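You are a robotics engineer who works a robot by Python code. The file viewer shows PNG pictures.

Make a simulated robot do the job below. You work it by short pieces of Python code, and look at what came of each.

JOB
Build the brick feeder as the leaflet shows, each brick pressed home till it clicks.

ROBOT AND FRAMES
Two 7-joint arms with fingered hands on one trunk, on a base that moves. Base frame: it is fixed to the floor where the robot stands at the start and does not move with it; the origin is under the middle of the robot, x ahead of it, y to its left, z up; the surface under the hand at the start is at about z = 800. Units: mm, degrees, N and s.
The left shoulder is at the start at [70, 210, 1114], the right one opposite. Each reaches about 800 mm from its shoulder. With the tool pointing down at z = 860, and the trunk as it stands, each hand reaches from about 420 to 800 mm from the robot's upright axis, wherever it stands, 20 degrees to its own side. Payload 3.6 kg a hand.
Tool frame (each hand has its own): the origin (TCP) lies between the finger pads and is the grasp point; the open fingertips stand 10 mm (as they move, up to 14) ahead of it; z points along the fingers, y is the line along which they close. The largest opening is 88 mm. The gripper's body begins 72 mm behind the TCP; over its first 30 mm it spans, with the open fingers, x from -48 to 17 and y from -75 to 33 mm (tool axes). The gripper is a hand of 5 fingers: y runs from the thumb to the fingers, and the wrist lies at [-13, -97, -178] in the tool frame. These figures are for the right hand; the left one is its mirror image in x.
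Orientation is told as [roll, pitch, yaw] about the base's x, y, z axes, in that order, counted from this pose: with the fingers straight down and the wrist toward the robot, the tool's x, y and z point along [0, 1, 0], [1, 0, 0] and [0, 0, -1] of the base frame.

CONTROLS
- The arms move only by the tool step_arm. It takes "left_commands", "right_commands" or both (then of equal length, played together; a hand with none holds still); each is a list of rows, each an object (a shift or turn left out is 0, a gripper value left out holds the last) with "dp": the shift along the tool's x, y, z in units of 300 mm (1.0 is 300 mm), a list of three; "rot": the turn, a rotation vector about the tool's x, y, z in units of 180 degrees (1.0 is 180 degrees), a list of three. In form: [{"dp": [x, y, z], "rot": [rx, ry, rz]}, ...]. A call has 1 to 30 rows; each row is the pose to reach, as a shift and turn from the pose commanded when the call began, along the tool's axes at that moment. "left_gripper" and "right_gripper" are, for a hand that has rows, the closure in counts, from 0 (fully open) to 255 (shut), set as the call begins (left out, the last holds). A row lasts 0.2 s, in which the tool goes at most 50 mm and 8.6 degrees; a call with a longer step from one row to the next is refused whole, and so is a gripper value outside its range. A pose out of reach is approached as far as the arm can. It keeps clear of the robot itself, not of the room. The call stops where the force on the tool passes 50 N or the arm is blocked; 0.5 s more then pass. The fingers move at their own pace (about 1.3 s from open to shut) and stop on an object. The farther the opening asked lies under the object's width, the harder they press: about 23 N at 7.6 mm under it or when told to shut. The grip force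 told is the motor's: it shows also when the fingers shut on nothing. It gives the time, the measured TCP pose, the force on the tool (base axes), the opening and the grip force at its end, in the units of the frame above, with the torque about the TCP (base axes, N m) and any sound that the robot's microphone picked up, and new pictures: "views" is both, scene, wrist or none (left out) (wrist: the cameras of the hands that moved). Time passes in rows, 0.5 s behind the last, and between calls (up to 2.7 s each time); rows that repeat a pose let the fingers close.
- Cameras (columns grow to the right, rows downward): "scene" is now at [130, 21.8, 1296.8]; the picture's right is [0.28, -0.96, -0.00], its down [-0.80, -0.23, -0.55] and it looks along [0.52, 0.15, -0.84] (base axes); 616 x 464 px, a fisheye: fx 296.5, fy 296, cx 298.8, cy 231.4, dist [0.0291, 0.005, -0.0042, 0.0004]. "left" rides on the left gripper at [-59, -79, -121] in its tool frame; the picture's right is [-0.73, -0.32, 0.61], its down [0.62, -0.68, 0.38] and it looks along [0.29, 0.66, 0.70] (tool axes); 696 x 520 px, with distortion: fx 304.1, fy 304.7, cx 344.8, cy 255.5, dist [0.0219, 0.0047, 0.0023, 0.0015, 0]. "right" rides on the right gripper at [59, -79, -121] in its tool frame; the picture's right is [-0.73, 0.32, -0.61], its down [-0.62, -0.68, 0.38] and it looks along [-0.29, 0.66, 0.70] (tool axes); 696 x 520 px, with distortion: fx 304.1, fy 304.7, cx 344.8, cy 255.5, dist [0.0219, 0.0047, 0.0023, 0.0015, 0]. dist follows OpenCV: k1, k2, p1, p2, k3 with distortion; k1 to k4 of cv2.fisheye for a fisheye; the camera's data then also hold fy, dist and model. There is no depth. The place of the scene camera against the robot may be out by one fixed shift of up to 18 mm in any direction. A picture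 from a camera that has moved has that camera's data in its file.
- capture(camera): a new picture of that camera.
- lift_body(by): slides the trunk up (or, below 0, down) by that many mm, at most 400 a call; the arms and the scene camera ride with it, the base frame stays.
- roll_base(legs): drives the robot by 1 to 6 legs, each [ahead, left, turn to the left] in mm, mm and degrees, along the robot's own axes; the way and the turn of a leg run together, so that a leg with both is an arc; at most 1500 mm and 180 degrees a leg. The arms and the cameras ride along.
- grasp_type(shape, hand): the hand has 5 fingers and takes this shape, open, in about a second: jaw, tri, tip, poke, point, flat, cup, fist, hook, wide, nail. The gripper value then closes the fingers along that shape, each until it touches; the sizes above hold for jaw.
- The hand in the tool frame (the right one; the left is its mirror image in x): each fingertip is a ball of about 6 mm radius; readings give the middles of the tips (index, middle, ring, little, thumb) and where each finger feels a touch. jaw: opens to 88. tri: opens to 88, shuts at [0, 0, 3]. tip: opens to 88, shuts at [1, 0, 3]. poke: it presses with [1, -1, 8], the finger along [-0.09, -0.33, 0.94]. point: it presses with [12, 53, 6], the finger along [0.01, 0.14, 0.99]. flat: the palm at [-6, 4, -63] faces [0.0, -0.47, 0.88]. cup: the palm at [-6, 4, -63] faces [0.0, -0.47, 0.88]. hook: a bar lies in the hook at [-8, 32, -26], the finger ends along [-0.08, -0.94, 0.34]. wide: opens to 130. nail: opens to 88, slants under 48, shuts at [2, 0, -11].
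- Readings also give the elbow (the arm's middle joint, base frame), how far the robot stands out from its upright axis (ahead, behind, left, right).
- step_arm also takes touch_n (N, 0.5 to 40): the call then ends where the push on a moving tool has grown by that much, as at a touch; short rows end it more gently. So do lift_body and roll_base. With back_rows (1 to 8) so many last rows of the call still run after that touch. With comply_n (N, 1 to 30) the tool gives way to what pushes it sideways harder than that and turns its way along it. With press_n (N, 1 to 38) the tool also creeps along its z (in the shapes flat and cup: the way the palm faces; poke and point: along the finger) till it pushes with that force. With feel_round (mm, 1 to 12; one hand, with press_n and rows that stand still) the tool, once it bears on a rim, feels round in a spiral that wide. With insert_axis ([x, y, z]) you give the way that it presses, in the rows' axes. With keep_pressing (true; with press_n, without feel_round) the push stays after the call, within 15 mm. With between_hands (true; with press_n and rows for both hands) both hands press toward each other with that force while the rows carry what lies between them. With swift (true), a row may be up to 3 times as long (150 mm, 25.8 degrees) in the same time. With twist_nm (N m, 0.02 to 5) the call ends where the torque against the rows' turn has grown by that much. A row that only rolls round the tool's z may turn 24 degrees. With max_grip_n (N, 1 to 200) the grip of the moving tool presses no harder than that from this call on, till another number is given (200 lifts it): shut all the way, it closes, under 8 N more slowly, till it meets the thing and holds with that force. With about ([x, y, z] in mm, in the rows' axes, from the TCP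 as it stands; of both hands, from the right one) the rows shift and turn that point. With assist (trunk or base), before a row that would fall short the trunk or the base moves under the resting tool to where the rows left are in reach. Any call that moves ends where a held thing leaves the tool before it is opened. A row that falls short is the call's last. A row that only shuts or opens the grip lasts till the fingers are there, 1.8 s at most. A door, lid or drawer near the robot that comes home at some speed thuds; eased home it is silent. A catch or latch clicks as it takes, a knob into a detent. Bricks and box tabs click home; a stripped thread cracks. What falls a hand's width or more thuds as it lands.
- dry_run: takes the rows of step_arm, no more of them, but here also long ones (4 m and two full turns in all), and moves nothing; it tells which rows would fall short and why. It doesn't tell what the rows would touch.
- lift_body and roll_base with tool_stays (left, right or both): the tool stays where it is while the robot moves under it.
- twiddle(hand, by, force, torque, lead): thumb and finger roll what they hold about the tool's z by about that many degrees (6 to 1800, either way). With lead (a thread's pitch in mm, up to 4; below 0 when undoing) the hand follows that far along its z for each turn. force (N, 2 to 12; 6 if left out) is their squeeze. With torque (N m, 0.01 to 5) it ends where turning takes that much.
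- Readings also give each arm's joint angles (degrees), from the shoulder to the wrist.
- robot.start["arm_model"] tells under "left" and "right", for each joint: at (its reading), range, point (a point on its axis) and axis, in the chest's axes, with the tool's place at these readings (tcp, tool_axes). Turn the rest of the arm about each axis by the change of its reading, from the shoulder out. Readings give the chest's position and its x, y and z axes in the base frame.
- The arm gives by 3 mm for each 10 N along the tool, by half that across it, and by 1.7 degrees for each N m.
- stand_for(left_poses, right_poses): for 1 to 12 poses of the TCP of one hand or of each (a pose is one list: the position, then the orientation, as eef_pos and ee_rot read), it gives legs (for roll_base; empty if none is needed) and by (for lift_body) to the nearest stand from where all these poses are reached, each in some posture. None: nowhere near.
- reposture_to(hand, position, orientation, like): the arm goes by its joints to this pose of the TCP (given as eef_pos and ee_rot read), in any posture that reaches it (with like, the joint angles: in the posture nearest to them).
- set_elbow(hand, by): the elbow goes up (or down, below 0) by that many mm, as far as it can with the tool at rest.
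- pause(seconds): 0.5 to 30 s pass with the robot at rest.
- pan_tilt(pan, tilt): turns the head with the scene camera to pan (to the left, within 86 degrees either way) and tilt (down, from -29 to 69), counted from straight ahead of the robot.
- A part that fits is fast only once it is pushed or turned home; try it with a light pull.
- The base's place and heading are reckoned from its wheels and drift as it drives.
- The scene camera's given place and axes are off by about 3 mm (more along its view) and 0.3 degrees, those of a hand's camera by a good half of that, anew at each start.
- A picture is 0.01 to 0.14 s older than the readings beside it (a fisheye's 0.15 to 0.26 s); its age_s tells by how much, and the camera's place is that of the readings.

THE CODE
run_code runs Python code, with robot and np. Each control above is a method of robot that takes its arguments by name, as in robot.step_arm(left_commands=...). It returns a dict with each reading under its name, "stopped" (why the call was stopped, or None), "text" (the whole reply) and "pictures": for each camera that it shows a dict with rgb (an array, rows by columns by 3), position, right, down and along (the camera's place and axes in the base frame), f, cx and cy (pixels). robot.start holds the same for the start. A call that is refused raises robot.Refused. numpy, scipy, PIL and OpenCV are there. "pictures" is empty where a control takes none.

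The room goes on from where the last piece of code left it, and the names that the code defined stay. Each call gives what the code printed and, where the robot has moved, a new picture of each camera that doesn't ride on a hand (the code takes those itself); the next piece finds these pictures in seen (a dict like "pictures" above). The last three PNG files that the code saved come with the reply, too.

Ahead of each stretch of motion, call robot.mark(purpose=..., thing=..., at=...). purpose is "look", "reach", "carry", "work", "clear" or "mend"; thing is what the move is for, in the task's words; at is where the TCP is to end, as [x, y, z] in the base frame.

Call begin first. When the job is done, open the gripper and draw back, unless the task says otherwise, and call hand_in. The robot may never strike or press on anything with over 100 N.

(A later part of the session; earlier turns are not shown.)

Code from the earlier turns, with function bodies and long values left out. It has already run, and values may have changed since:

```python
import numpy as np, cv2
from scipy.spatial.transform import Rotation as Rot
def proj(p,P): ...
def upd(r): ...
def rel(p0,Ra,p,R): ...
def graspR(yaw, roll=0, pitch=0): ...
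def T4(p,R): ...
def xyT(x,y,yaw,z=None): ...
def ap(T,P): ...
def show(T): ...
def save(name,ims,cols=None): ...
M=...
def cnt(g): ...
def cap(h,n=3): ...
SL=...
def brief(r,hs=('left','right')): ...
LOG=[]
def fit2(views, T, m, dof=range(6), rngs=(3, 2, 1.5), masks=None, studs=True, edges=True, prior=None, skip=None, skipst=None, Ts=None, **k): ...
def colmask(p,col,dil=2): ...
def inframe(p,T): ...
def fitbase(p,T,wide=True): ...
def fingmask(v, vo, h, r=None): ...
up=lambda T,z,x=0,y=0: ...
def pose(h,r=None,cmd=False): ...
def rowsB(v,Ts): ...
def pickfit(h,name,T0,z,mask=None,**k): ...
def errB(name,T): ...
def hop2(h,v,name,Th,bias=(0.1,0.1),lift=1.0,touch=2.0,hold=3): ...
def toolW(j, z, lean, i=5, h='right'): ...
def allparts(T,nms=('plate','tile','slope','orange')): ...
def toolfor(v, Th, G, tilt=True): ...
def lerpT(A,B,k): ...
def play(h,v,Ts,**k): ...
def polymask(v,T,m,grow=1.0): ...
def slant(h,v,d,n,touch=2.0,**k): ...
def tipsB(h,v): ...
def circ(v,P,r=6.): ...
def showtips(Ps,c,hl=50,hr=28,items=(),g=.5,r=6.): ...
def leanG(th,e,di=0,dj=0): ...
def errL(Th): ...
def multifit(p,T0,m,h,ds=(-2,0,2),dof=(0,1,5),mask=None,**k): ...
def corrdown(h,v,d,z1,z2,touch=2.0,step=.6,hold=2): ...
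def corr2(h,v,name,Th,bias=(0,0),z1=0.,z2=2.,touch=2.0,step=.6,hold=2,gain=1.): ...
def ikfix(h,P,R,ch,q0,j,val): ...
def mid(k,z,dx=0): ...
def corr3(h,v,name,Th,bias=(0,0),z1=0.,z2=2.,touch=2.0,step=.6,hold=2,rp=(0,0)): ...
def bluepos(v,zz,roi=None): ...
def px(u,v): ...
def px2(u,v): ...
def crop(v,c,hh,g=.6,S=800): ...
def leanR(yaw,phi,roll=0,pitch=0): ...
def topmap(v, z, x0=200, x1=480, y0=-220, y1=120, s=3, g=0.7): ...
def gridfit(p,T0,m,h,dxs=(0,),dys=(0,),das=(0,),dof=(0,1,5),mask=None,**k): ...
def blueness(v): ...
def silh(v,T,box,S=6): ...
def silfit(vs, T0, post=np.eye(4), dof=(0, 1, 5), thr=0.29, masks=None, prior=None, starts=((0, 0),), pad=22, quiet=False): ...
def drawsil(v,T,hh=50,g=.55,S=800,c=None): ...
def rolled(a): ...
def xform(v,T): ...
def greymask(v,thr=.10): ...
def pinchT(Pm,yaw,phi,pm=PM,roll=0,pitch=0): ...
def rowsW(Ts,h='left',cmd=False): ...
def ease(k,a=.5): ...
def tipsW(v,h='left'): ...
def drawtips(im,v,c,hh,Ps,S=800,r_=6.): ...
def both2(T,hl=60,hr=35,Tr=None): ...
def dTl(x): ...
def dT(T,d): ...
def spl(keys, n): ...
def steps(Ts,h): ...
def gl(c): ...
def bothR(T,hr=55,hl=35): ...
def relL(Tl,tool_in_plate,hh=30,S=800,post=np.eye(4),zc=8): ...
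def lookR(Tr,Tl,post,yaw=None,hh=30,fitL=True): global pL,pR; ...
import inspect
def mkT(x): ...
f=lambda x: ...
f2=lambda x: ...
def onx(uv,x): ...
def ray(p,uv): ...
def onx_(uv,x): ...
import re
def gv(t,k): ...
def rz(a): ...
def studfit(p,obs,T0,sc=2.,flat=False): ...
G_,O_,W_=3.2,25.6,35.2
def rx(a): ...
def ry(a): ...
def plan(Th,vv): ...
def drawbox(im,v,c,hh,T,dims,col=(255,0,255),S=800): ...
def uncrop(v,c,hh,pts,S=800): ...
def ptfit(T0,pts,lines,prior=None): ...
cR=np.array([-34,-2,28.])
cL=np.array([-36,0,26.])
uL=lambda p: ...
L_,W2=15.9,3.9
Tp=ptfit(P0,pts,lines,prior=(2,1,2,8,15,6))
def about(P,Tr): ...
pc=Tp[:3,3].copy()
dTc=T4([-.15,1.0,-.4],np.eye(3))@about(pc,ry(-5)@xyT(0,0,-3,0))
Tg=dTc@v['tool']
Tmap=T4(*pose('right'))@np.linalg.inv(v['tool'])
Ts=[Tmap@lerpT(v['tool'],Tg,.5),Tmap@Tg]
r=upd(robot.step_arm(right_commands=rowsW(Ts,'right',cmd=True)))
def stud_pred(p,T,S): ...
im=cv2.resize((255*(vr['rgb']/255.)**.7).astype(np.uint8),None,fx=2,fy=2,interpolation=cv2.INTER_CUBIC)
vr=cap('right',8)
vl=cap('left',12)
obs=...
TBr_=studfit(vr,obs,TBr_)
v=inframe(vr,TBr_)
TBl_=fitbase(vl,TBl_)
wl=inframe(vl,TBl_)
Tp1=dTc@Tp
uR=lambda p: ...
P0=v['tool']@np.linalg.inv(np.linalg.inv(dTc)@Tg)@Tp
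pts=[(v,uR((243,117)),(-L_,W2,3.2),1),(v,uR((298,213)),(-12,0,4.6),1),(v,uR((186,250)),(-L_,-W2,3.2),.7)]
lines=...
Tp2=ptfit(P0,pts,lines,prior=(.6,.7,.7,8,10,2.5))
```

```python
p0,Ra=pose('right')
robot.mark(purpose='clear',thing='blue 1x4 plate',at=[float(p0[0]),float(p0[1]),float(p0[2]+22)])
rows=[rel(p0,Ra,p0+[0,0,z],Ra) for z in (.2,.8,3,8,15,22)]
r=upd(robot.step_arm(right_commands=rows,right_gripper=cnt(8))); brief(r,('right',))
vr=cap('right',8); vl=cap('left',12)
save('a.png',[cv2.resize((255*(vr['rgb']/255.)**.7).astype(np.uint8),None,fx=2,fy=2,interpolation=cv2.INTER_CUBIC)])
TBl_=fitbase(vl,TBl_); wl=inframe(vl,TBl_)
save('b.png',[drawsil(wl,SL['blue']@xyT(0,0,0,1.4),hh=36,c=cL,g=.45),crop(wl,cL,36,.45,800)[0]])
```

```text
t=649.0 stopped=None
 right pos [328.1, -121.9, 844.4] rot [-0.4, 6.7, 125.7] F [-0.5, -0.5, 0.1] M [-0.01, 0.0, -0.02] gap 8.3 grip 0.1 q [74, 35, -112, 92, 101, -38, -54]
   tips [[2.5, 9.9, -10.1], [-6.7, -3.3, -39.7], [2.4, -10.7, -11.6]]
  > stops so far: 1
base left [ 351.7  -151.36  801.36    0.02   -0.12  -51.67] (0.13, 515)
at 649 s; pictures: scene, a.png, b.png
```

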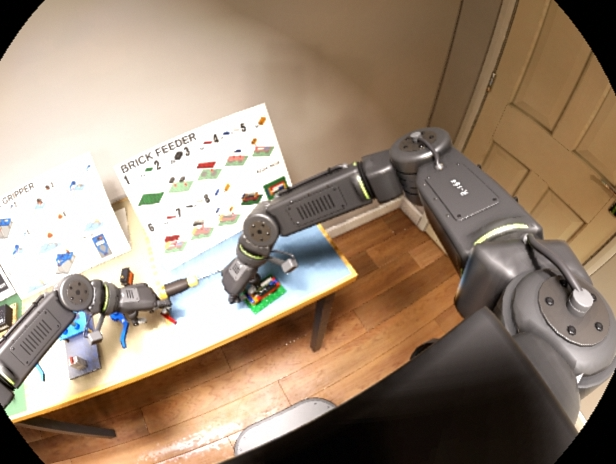

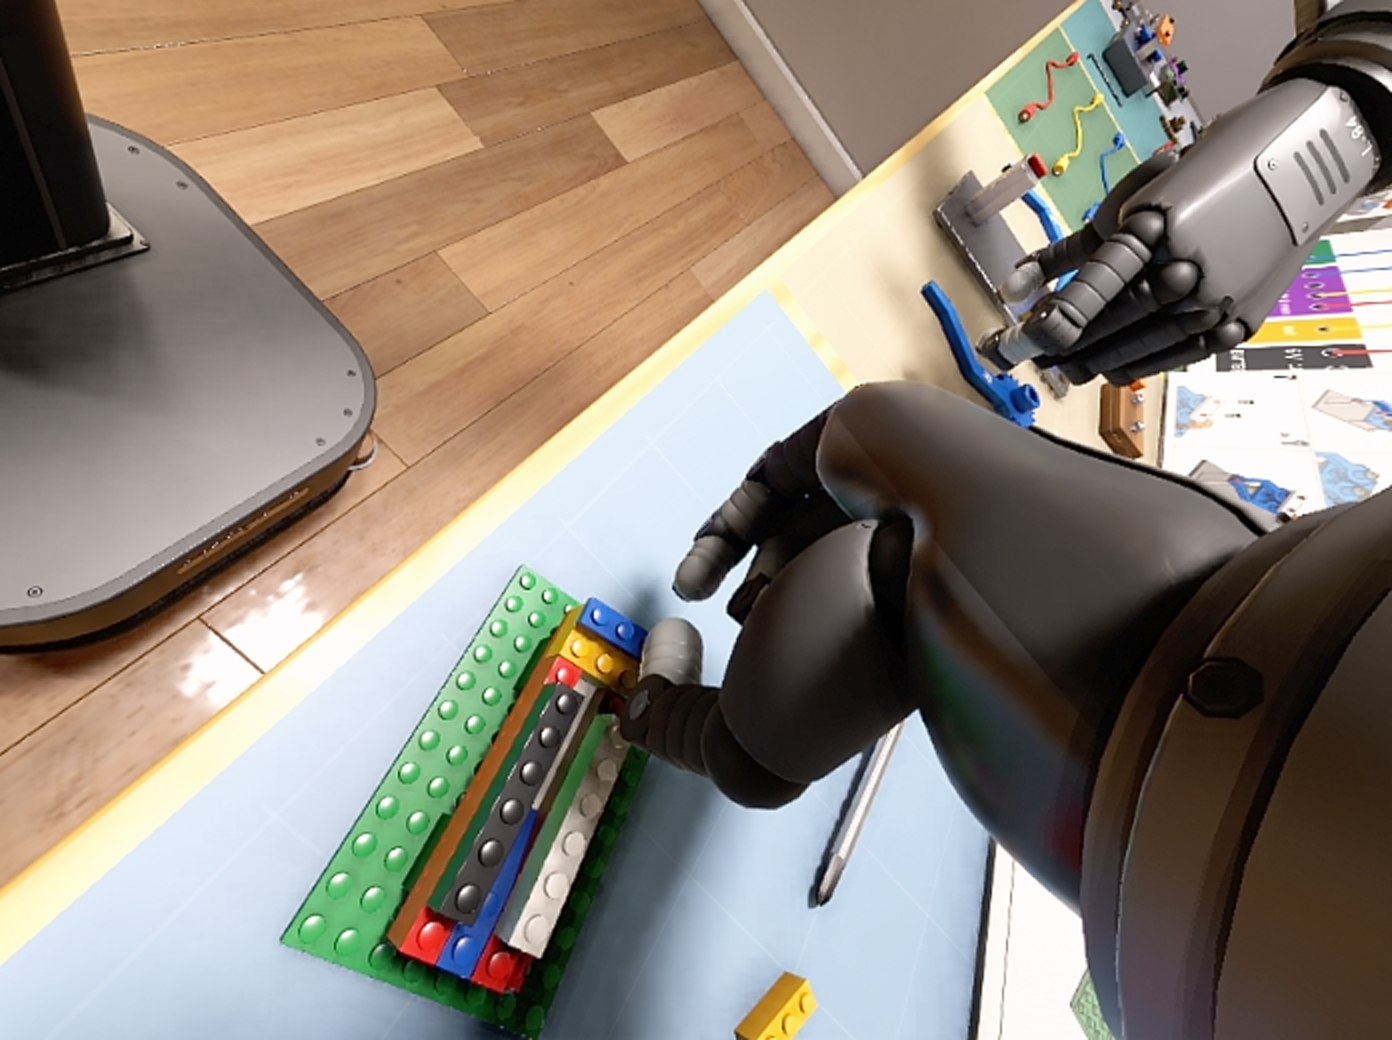

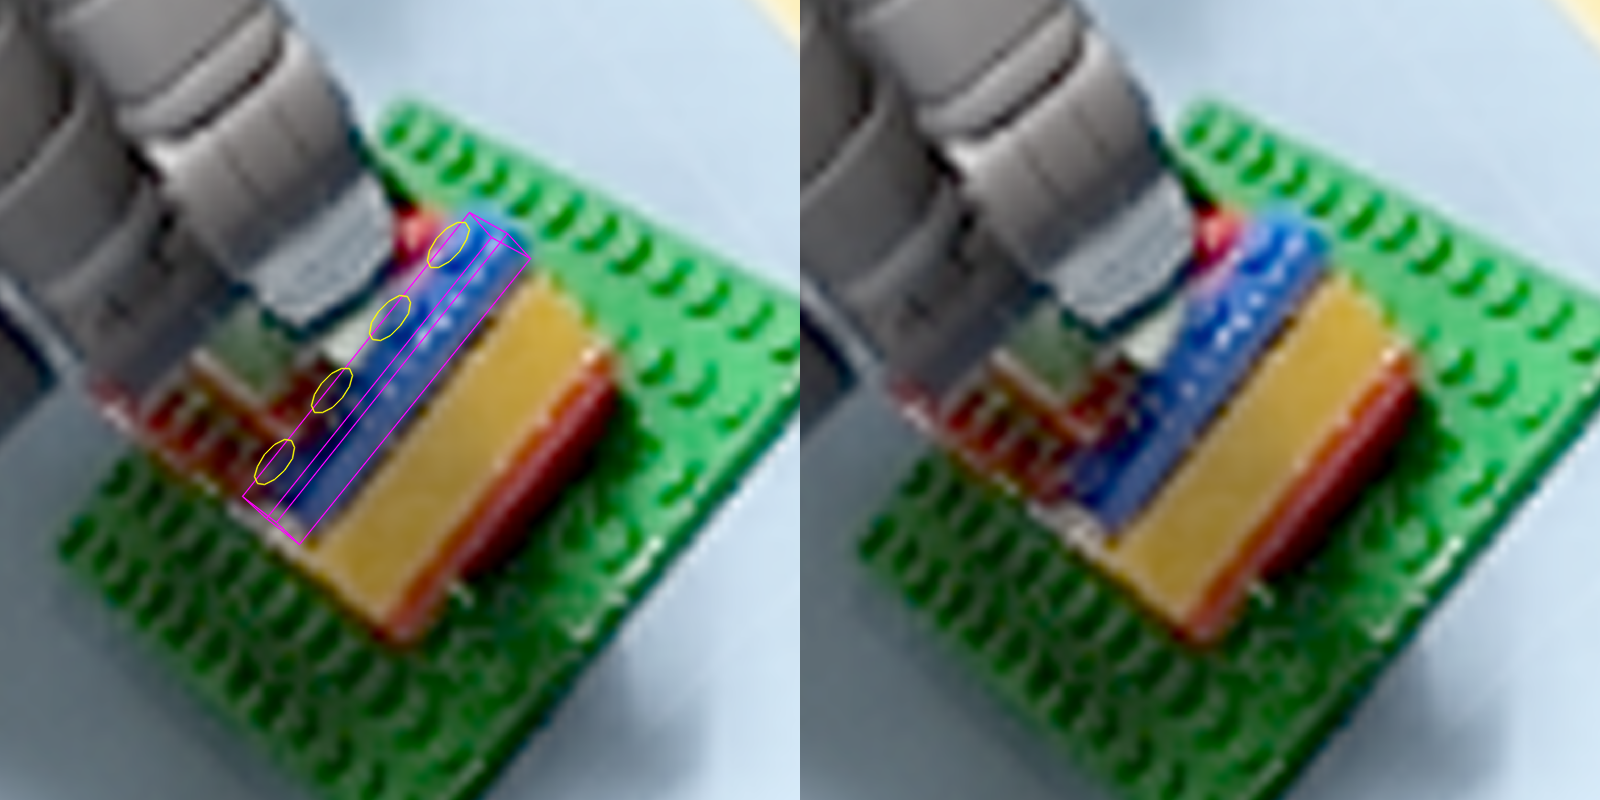

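```python
obs=[((527,580),(-44,-28,G_)),((513,604),(-36,-28,G_)),((498,628),(-28,-28,G_)),((482,653),(-20,-28,G_)),((465,680),(-12,-28,G_)),((447,709),(-4,-28,G_)),((428,740),(4,-28,G_)),((409,772),(12,-28,G_)),((387,807),(20,-28,G_)),((364,844),(28,-28,G_)),((339,884),(36,-28,G_)),((312,927),(44,-28,G_)),
((550,596),(-44,-20,G_)),((537,619),(-36,-20,G_)),((523,643),(-28,-20,G_)),((507,668),(-20,-20,G_)),((491,695),(-12,-20,G_)),((474,723),(-4,-20,G_)),((456,754),(4,-20,G_)),((437,786),(12,-20,G_)),((417,820),(20,-20,G_)),((396,857),(28,-20,G_)),((373,896),(36,-20,G_)),((347,939),(44,-20,G_)),
((579,648),(-28,-12,O_)),((604,662),(-28,-4,O_)),((565,675),(-20,-12,O_)),((430,935),(36,-12,O_)),((464,949),(36,-4,O_)),((499,963),(36,4,O_)),
((564,703),(-12,-12,W_)),((548,735),(-4,-12,W_)),((531,771),(4,-12,W_)),((511,810),(12,-12,W_)),((491,852),(20,-12,W_)),((469,897),(28,-12,W_)),((536,928),(28,4,W_)),((556,884),(20,4,W_))]
TBr_=studfit(vr,obs,TBr_); v=inframe(vr,TBr_); print('tool',show(v['tool']))
S14=SL['blue']@xyT(0,0,0,1.4)
cR=np.array([-34,-8,27.])
im=drawbox(drawsil(v,S14,hh=28,c=cR,g=.5),v,cR,28,SL['orange'],(31.8,15.8,9.6),(0,255,255))
save('a.png',[im,crop(v,cR,28,.5,800)[0]])
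im=drawbox(crop(wl,cL,28,.5,800)[0].copy(),wl,cL,28,SL['orange'],(31.8,15.8,9.6),(0,255,255))
save('b.png',[im,crop(wl,cL,28,.5,800)[0]])
```

```text
studfit [ 346.1  -152.13  798.92   -0.54    0.01  -51.52] 0.33
tool [ -38.17    0.73   45.57 -173.45    0.94  -92.76]
at 649 s; pictures: a.png, b.png
```

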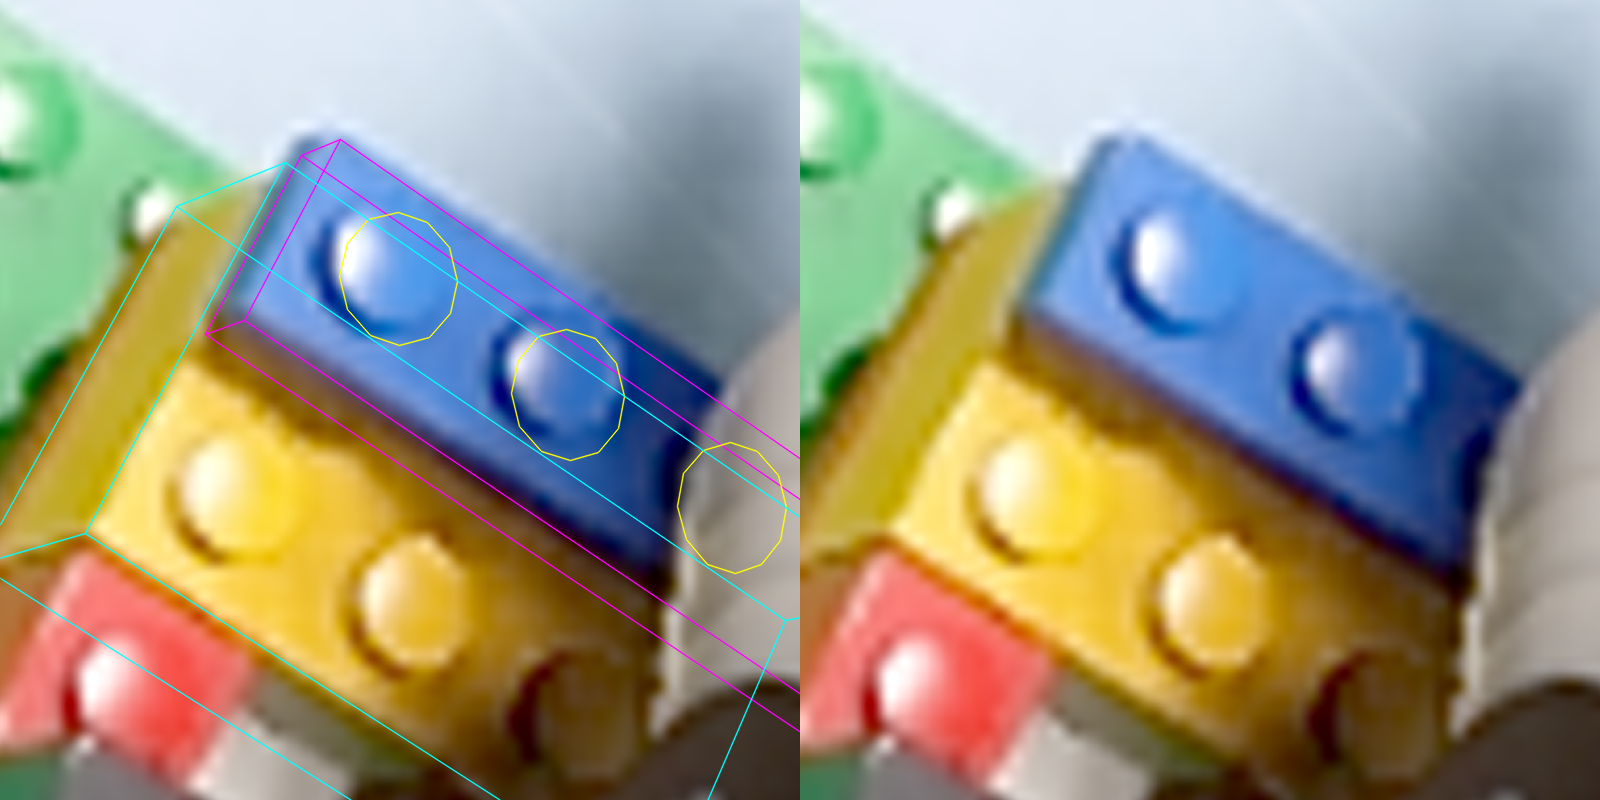

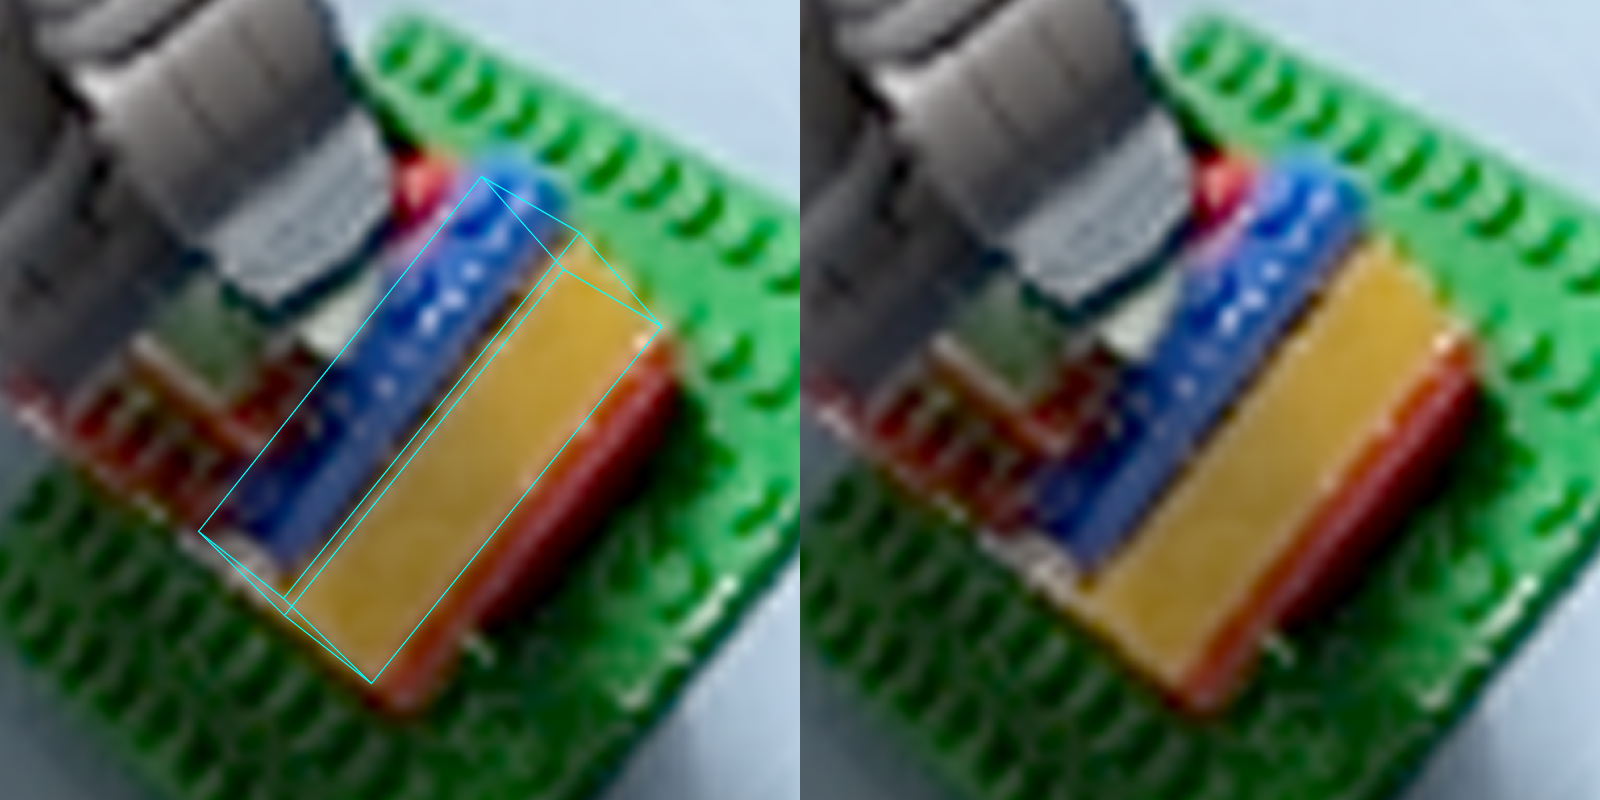

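```python
uR=lambda p:uncrop(v,cR,28,p); uL=lambda p:uncrop(wl,cL,28,p)
pts=[(v,uR((335,133)),(-L_,W2,3.2),1),(v,uR((390,267)),(-12,0,4.6),1),(v,uR((564,372)),(-4,0,4.6),1),(v,uR((233,312)),(-L_,-W2,3.2),1),(wl,uL((290,572)),(L_,W2,0),1)]
lines=[(v,uR((720,378)),((-L_,W2,3.2),(L_,W2,3.2)),1),(v,uR((560,272)),((-L_,W2,3.2),(L_,W2,3.2)),1),(v,uR((660,570)),((-L_,-W2,3.2),(L_,-W2,3.2)),1),(v,uR((400,412)),((-L_,-W2,3.2),(L_,-W2,3.2)),1),(wl,uL((555,228)),((-L_,W2,0),(L_,W2,0)),1),(wl,uL((420,405)),((-L_,W2,0),(L_,W2,0)),1)]
Tp3=ptfit(SL['blue']@xyT(0,0,0,1.6),pts,lines,prior=(3,3,.4,4,1.5,8))
print(np.round(ap(Tp3,np.array([[-L_,-W2,0],[-L_,W2,0],[L_,-W2,0],[L_,W2,0]])),1))
for k in ('orange',):
    mk=fingmask(vr,vr,'right')
    To,e=fit2([v],SL[k],M[k],dof=(0,1,5),rngs=(2,1.5),masks=[mk|colmask(v,'blue')]); print(k,show(To),e)
Tb,e=fit2([v],Tp3,M['blue'],dof=(0,1,5),rngs=(2,1.5),masks=[mk]); print(show(Tb),e)
save('a.png',[drawsil(v,Tp3,hh=28,c=cR,g=.5),drawsil(wl,Tp3,hh=28,c=cL,g=.5)])
```

```text
ptfit [-36.75  -0.62  27.26   1.03   0.37  92.62] [-0.4 -0.5 -0.1 -0.  -0.2  0.2  0.4  0.1 -0.4  0.6 -0.2  0.1  0.1  0.   0.2  0.1 -0.1  0.1  0.   0.1  0.1  0.1]
[[-32.1 -16.3  27.3]
 [-39.9 -16.7  27.4]
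 [-33.6  15.4  27.1]
 [-41.4  15.1  27.2]]
orange [-31.96  -1.16  16.     0.     0.    93.36] (0.16, 26)
[-36.85  -0.6   27.26   1.03   0.37  92.6 ] (0.27, 56)
at 649 s; pictures: a.png
```

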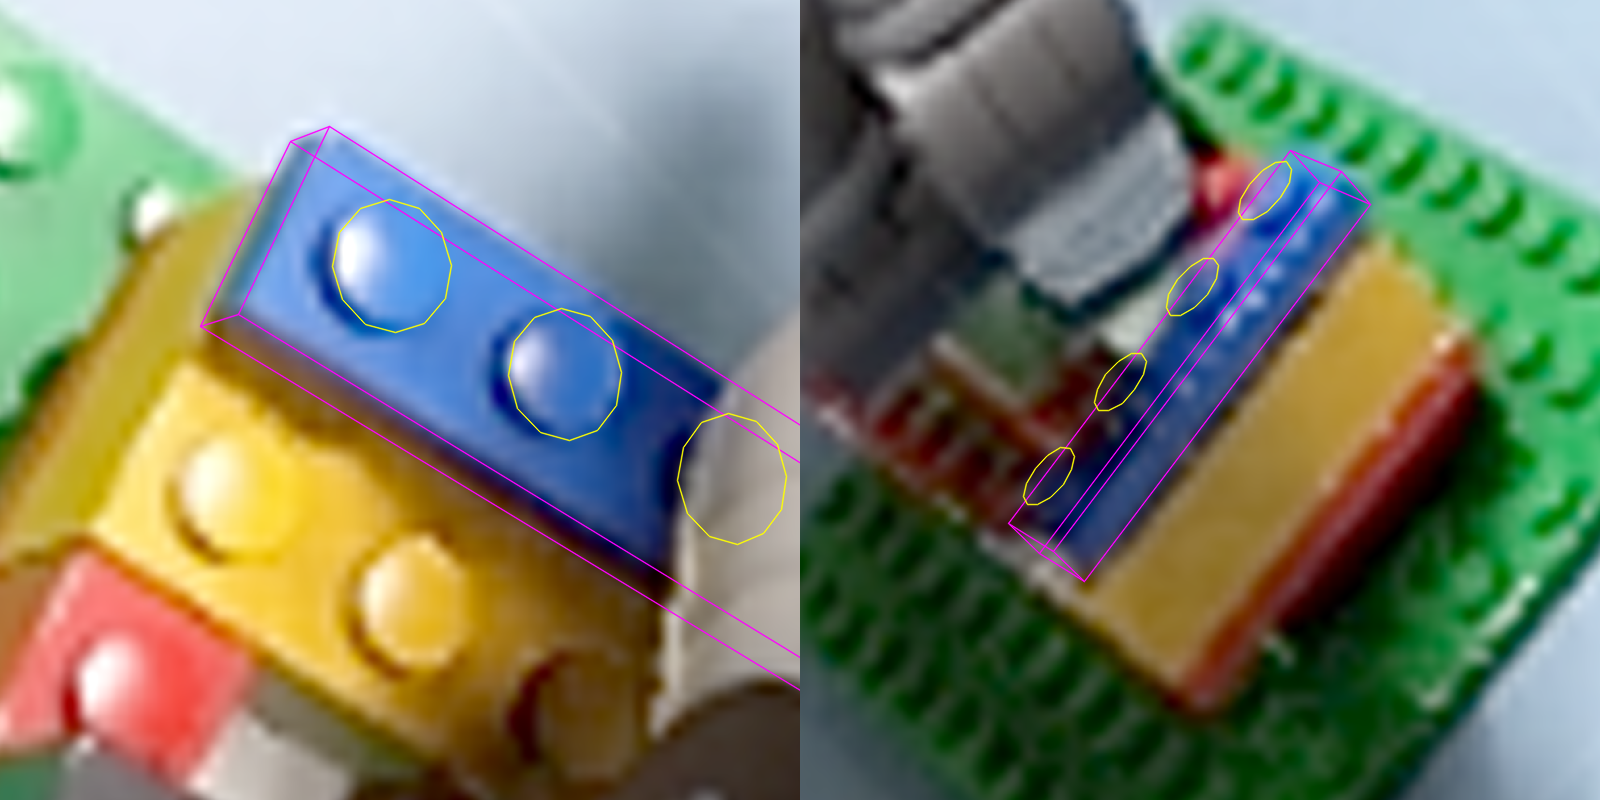

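```python
for t in LOG:
    ls=[l for l in t.split('\n') if re.search('feel|felt|heard|spiral|sank|drag',l)]
    if ls: print(gv(t,'time'),ls, gv(t,'right_eef_pos'),gv(t,'right_ee_rot'),gv(t,'right_wrist_force'),gv(t,'left_wrist_force'))
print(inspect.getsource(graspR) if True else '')
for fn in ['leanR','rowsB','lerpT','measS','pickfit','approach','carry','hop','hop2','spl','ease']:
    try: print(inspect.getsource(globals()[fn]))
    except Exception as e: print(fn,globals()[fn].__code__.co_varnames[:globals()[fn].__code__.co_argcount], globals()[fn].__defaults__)
```

```text
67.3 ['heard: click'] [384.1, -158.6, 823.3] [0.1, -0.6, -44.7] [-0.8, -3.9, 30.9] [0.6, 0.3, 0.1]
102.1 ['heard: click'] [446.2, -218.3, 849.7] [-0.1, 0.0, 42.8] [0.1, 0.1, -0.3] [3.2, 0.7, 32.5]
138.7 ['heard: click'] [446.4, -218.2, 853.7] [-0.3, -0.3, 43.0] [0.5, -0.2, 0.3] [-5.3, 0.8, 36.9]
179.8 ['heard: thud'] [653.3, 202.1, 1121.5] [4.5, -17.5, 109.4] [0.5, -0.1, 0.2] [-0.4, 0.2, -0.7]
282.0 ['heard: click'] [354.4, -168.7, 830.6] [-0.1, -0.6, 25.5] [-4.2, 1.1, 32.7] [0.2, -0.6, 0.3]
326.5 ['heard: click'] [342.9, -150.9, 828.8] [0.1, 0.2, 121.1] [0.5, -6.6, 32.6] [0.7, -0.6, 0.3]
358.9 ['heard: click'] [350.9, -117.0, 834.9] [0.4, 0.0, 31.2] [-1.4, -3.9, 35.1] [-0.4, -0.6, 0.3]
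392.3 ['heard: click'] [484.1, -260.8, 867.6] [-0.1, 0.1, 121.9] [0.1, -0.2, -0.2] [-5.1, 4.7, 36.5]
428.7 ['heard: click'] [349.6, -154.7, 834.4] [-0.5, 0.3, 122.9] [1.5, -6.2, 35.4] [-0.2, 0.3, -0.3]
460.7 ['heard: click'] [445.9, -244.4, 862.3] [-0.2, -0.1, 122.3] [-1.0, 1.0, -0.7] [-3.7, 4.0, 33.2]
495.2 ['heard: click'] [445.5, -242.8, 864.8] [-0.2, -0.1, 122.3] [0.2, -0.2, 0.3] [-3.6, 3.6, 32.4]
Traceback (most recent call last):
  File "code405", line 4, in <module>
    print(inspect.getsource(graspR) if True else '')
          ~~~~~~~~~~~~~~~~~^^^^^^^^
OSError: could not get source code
at 649 s; pictures: none, as the robot has not moved
```

```python
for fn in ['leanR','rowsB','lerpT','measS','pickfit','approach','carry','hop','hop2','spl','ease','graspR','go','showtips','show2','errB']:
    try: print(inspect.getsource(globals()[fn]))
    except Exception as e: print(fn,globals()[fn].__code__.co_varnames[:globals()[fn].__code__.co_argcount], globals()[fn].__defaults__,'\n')
for t in LOG:
    if 'heard: click' in t:
        for h in('left','right'):
            if abs(eval(gv(t,h+'_wrist_force'))[2])>20: print(gv(t,'time'),h,gv(t,h+'_finger_gap'),gv(t,h+'_touch'),gv(t,h+'_fingertips')[:20],gv(t,h+'_fingertips')[-20:],gv(t,h+'_shape'))
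```

```text
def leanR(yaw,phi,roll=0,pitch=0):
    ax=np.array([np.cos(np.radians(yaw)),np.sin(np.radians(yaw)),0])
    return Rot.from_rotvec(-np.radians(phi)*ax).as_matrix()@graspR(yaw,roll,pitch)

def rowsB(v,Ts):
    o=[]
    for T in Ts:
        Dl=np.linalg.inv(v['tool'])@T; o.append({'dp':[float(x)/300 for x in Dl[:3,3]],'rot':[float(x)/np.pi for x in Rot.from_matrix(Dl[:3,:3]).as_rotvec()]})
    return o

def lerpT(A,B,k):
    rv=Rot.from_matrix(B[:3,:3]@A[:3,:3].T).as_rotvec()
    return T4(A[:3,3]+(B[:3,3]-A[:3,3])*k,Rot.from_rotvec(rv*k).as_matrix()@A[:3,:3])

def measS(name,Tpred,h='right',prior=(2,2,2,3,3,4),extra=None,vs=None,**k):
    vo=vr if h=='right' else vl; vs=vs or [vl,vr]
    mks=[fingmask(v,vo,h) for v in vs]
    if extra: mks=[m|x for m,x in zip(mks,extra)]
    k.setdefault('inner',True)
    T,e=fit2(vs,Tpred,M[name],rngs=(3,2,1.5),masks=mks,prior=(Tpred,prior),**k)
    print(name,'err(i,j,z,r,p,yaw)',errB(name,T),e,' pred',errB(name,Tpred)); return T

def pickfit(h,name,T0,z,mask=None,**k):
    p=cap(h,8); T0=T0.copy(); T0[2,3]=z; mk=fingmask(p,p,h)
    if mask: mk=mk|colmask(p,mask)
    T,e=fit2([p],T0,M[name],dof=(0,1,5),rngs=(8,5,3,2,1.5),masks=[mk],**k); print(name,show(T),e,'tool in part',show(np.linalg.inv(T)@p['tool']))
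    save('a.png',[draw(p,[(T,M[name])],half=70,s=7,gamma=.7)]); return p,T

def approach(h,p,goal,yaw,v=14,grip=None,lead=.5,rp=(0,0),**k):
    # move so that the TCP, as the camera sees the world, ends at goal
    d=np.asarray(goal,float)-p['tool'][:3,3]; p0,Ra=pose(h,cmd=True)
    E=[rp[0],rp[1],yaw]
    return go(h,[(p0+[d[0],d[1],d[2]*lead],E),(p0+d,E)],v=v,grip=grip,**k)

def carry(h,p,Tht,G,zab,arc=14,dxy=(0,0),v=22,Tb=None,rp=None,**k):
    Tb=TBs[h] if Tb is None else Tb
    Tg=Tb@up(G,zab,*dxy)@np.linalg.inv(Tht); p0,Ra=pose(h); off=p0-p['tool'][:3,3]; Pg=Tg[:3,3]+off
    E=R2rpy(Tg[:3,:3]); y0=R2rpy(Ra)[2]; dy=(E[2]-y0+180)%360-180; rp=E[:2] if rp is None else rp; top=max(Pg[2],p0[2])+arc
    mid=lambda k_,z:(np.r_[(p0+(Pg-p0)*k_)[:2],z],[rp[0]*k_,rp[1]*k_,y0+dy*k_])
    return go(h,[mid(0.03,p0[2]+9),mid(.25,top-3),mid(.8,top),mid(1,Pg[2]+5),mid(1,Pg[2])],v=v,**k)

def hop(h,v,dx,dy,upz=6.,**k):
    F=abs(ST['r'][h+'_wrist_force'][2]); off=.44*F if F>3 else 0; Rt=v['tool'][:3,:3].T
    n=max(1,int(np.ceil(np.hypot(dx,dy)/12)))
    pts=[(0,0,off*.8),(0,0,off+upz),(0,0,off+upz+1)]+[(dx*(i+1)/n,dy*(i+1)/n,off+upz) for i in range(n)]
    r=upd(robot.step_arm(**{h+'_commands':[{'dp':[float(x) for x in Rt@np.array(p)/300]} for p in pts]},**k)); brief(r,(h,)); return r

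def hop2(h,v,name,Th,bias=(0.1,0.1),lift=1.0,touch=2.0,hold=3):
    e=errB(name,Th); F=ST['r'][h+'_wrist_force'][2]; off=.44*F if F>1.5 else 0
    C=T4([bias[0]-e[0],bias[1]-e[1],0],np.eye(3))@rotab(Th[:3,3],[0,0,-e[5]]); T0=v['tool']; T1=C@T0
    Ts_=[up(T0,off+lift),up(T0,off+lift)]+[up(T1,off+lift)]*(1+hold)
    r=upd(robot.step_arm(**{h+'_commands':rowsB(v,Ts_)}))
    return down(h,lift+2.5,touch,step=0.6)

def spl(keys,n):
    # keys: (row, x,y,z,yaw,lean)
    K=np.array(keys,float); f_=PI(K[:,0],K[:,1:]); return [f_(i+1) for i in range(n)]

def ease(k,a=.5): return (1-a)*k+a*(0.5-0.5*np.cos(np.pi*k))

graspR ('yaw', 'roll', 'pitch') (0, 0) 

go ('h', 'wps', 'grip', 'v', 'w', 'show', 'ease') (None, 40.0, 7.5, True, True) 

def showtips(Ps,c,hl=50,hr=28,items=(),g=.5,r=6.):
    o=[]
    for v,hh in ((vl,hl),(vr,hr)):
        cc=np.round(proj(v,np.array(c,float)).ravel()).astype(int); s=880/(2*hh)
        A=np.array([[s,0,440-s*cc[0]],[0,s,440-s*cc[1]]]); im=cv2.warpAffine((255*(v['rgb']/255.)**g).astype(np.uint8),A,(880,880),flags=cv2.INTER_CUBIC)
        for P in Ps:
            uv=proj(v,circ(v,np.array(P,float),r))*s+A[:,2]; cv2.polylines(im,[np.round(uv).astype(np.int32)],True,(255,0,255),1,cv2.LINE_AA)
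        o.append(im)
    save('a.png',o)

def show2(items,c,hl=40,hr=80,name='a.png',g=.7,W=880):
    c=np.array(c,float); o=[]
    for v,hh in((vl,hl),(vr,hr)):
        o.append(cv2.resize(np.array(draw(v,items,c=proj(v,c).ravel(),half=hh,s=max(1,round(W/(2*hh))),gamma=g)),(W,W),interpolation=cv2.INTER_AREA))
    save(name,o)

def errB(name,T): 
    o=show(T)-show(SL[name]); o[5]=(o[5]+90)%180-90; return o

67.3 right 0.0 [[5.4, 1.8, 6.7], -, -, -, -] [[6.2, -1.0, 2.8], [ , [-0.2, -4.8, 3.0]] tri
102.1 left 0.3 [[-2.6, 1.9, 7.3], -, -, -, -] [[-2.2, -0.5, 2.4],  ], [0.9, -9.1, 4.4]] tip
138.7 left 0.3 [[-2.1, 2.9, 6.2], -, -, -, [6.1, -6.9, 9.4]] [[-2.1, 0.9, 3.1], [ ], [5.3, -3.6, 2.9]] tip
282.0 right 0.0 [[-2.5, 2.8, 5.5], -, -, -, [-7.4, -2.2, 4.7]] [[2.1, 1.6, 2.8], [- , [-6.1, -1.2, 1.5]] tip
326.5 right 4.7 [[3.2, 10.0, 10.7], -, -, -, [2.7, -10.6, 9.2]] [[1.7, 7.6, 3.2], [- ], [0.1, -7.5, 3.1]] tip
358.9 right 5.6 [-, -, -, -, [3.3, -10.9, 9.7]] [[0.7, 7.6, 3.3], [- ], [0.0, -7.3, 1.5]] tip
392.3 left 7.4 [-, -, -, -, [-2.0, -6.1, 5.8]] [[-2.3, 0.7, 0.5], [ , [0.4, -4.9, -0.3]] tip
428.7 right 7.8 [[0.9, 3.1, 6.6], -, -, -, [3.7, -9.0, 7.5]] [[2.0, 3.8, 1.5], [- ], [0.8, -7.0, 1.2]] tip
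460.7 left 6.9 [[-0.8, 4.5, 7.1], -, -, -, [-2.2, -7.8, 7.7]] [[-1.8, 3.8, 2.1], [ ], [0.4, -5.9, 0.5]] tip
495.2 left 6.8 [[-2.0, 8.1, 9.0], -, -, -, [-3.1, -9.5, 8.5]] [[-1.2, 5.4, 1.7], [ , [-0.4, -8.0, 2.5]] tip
at 649 s; pictures: none, as the robot has not moved
```

```python
RJ=np.array([[-1,0,0],[0,1,0],[0,0,-1.]]).T   # tool x=-i, y=+j, z down
Tg=T4([-43,0,52],RJ); T0=v['tool']; n=12
Ts=[up(lerpT(T0,Tg,ease((k+1)/n,.25)),4*np.sin(np.pi*(k+1)/n)) for k in range(n)]
rows=rowsB(v,Ts); d=robot.dry_run(right_commands=rows); print(d['text'][:200])
print(max(np.degrees(Rot.from_matrix(b[:3,:3]@a[:3,:3].T).magnitude()) for a,b in zip([T0]+Ts,Ts)))
if d['text'].startswith('every'):
    robot.mark(purpose='reach',thing='blue 1x4 plate',at=[float(x) for x in ap(TBr_,np.array([[-43,0,40.]]))[0]])
    r=upd(robot.step_arm(right_commands=rows)); brief(r,('right',))
    r=upd(robot.grasp_type(shape='tip',hand='right')); brief(r,('right',))
    vr=cap('right',8); vl=cap('left',12)
    save('a.png',[cv2.resize((255*(vr['rgb']/255.)**.7).astype(np.uint8),None,fx=2,fy=2,interpolation=cv2.INTER_CUBIC)])
```

```text
every row is in reach
right fingertips at the last pose, as now bent (base frame): [[329.0, -111.0, 861.0], [324.0, -126.0, 892.0], [332.0, -138.0, 899.0], [336.0, -146.0, 904.0], [312.0, -124.0, 864.
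8.288846822821792
t=652.0 stopped=None
 right pos [321.5, -118.6, 850.3] rot [0.0, 0.3, 38.4] F [-0.2, -0.7, 0.4] M [0.01, 0.0, -0.03] gap 8.3 grip 0.1 q [50, 39, -92, 114, 13, -68, 78]
   tips [[2.5, 9.9, -10.1], [-6.7, -3.3, -39.7], [2.4, -10.7, -11.6]]
  > stops so far: 1
t=652.9 stopped=None
 right pos [321.9, -119.0, 850.6] rot [0.1, 0.5, 38.2] F [-0.1, 0.1, 0.0] M [-0.01, 0.01, 0.02] gap 76.8 grip 0.0 q [50, 39, -92, 114, 13, -68, 78]
   tips [[0.4, 48.3, 2.5], [-6.7, -3.3, -39.7], [1.3, -49.1, 2.4]]
  > stops so far: 1
at 653 s; pictures: scene, a.png
```

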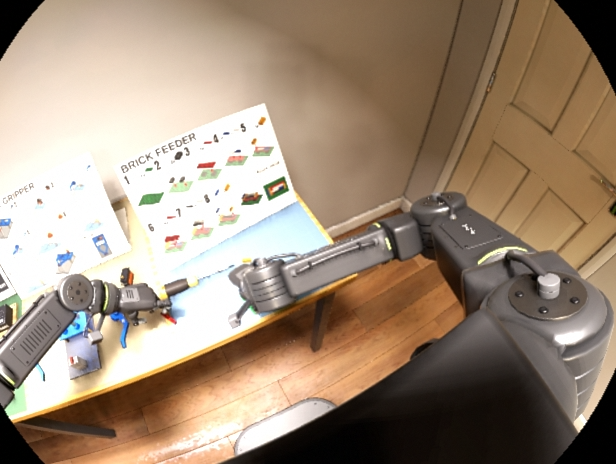

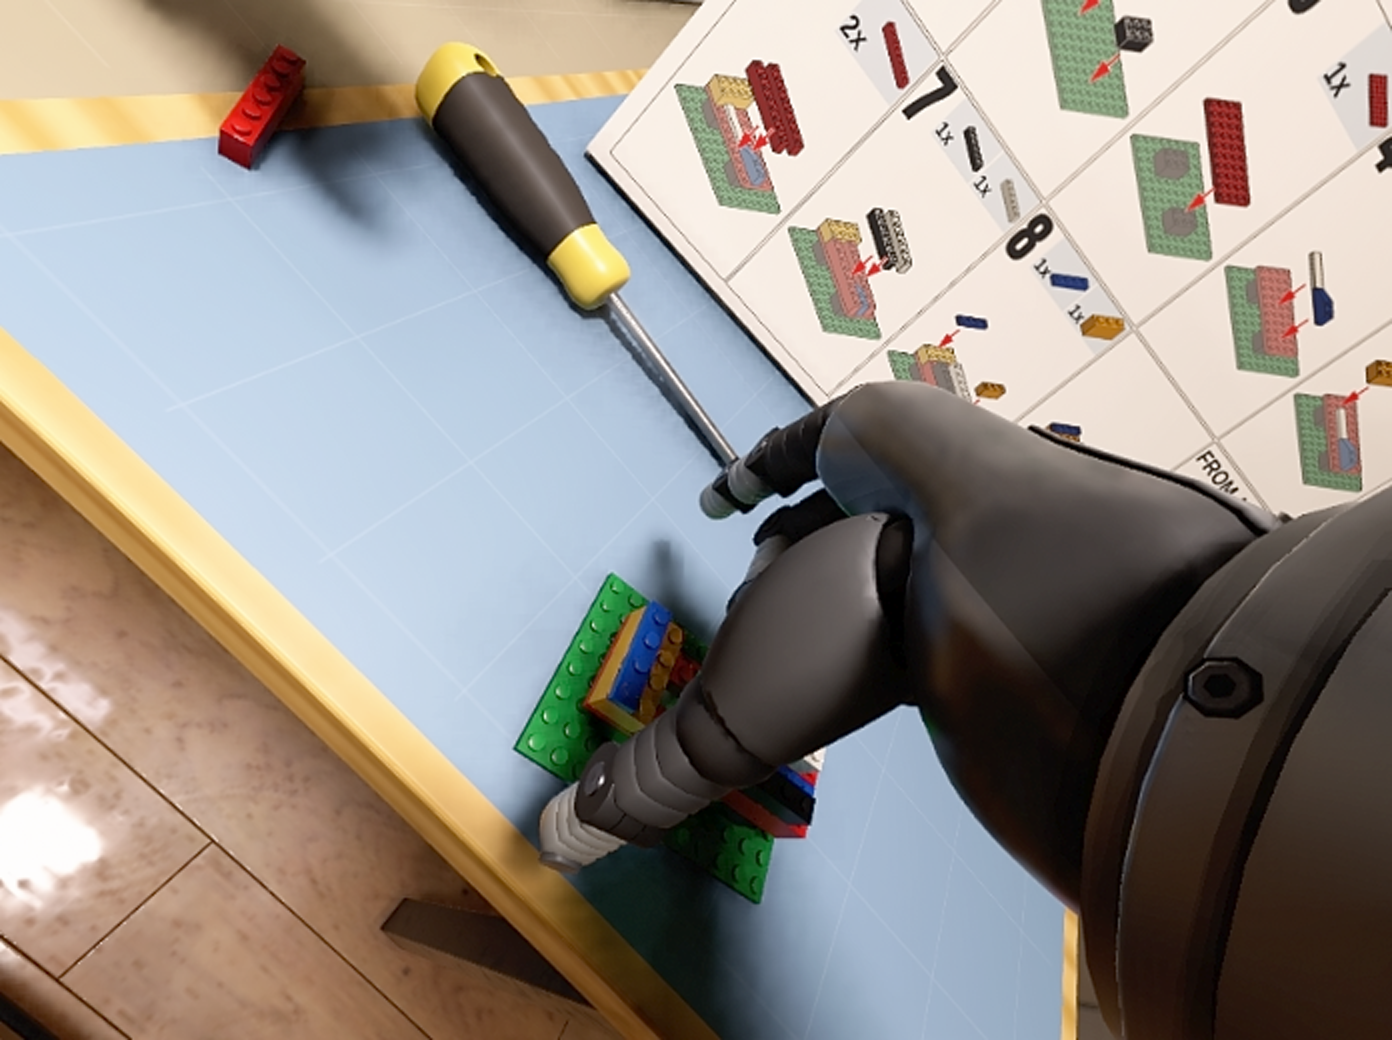

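```python
vr=cap('right',20)
TBr_=fitbase(vr,TBr_); v=inframe(vr,TBr_); print('tool',show(v['tool']))
mk=fingmask(vr,vr,'right')
To,e=fit2([v],SL['orange'],M['orange'],dof=(0,1,5),rngs=(2,1.5),masks=[mk|colmask(v,'blue')]); print('orange',show(To),e)
Tb,e=fit2([v],Tp3,M['blue'],dof=(0,1,5),rngs=(2,1.5),masks=[mk]); print('blue',show(Tb),e)
cR=np.array([-36,-2,25.])
im=drawbox(drawsil(v,S14,hh=38,c=cR,g=.5,S=900),v,cR,38,SL['orange'],(31.8,15.8,9.6),(0,255,255),S=900)
save('a.png',[im,crop(v,cR,38,.5,900)[0]])
```

```text
base right [ 349.58 -150.24  798.82   -0.02    0.02  -51.73] (0.11, 261)
tool [ -42.66   -3.05   52.42 -179.5     0.1   179.93]
orange [-32.01   0.44  16.     0.     0.    88.42] (0.33, 25)
blue [-36.76  -0.69  27.26   1.03   0.37  92.2 ] (0.23, 77)
at 653 s; pictures: a.png
```

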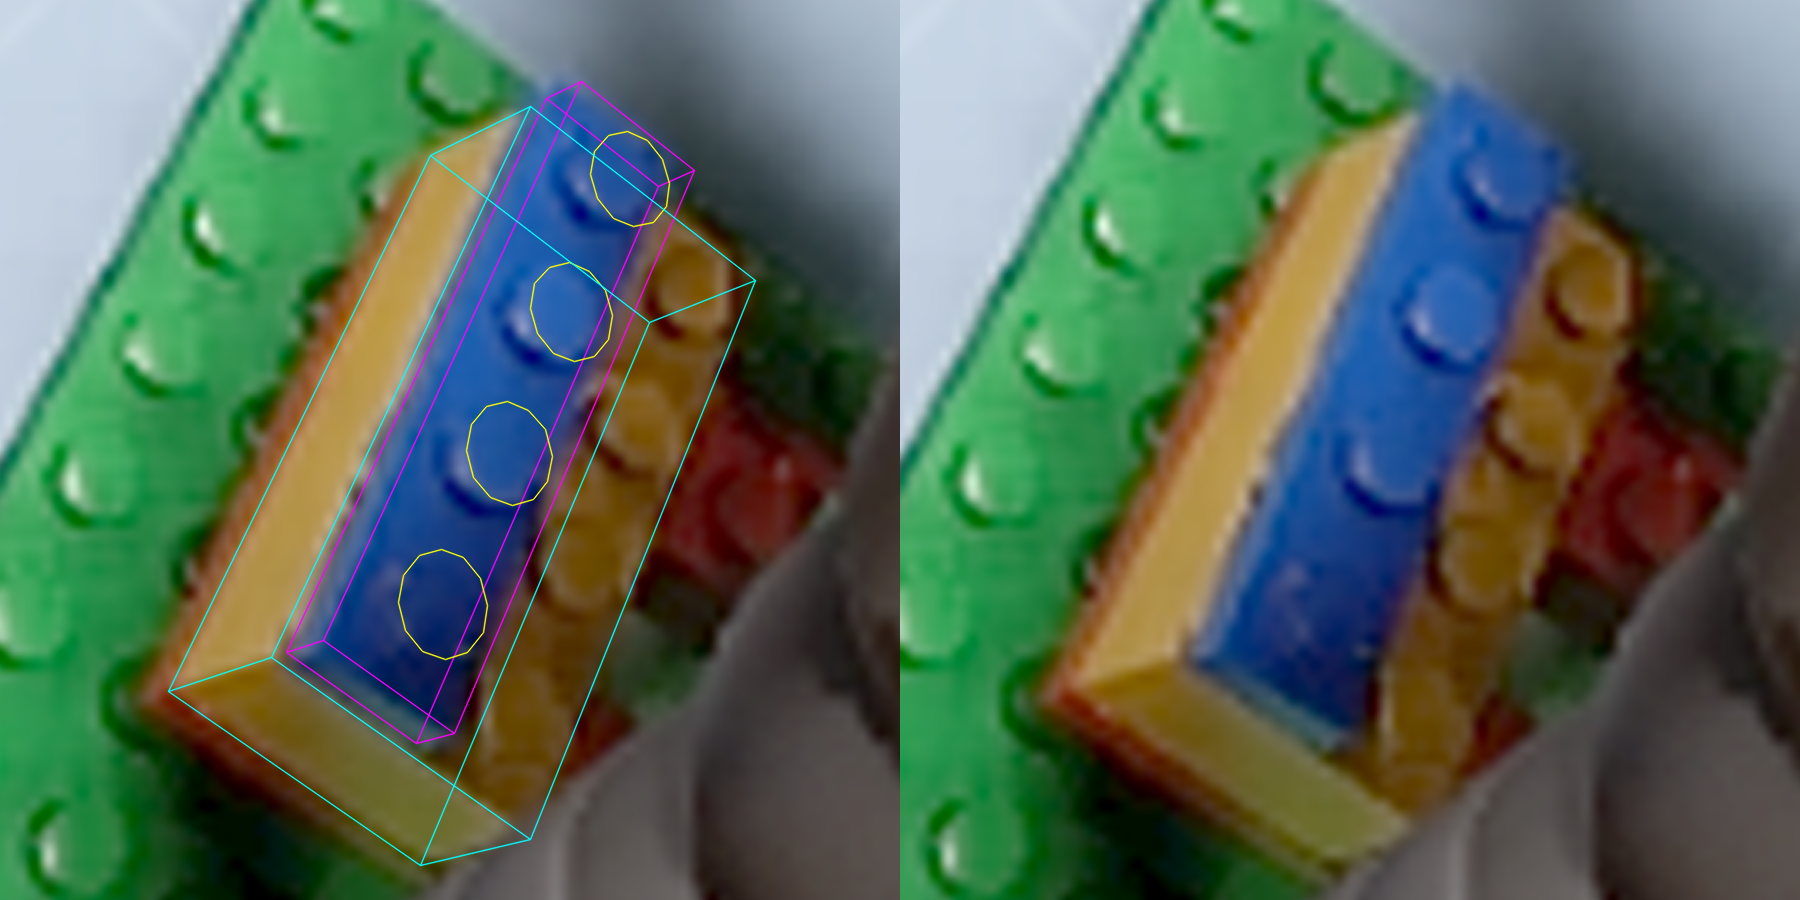

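```python
Tg=T4([-48.6,-1.2,28.8],RJ); T0=v['tool']
Ts=[]
for kxy,kz in [(.3,.08),(.65,.22),(.9,.42),(1,.62),(1,.8),(1,.94),(1,1)]:
    T=lerpT(T0,Tg,kxy); T[2,3]=T0[2,3]+(Tg[2,3]-T0[2,3])*kz; Ts.append(T)
r=play('right',v,Ts,right_gripper=cnt(8))
vr=cap('right',12); vl=cap('left',12)
TBr_=fitbase(vr,TBr_); v=inframe(vr,TBr_); print('tool',show(v['tool'])); tw=tipsW(v,'right'); print(np.round(tw,1))
TBl_=fitbase(vl,TBl_); wl=inframe(vl,TBl_)
cR=np.array([-42,-2,26.])
im=drawtips(drawbox(drawsil(v,Tb,hh=50,c=cR,g=.5,S=900),v,cR,50,SL['orange'],(31.8,15.8,9.6),(0,255,255),S=900),v,cR,50,tw,S=900)
im2=drawtips(drawbox(drawsil(wl,Tb,hh=36,c=cR,g=.5,S=900),wl,cR,36,SL['orange'],(31.8,15.8,9.6),(0,255,255),S=900),wl,cR,36,tw,S=900)
save('a.png',[im,im2])
```

```text
t=654.9 stopped=None
 right pos [319.2, -112.7, 827.4] rot [0.0, -0.2, 38.2] F [0.2, -0.8, 1.2] M [-0.01, 0.04, 0.0] gap 10.1 grip 0.0 q [47, 37, -92, 110, 10, -66, 79]
   tips [[0.8, 5.9, 2.3], [-7.8, -3.2, -40.4], [0.0, -11.0, 2.3]]
  > stops so far: 1
base right [ 350.3  -149.43  798.87   -0.02   -0.    -51.7 ] (0.11, 210)
tool [-49.15  -0.58  29.42 179.73   0.02 179.97]
[[-49.9   5.3  27.1]
 [-49.2 -11.6  27.1]]
base left [ 351.41 -151.32  801.48   -0.05   -0.01  -51.71] (0.15, 454)
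at 655 s; pictures: scene, a.png
```

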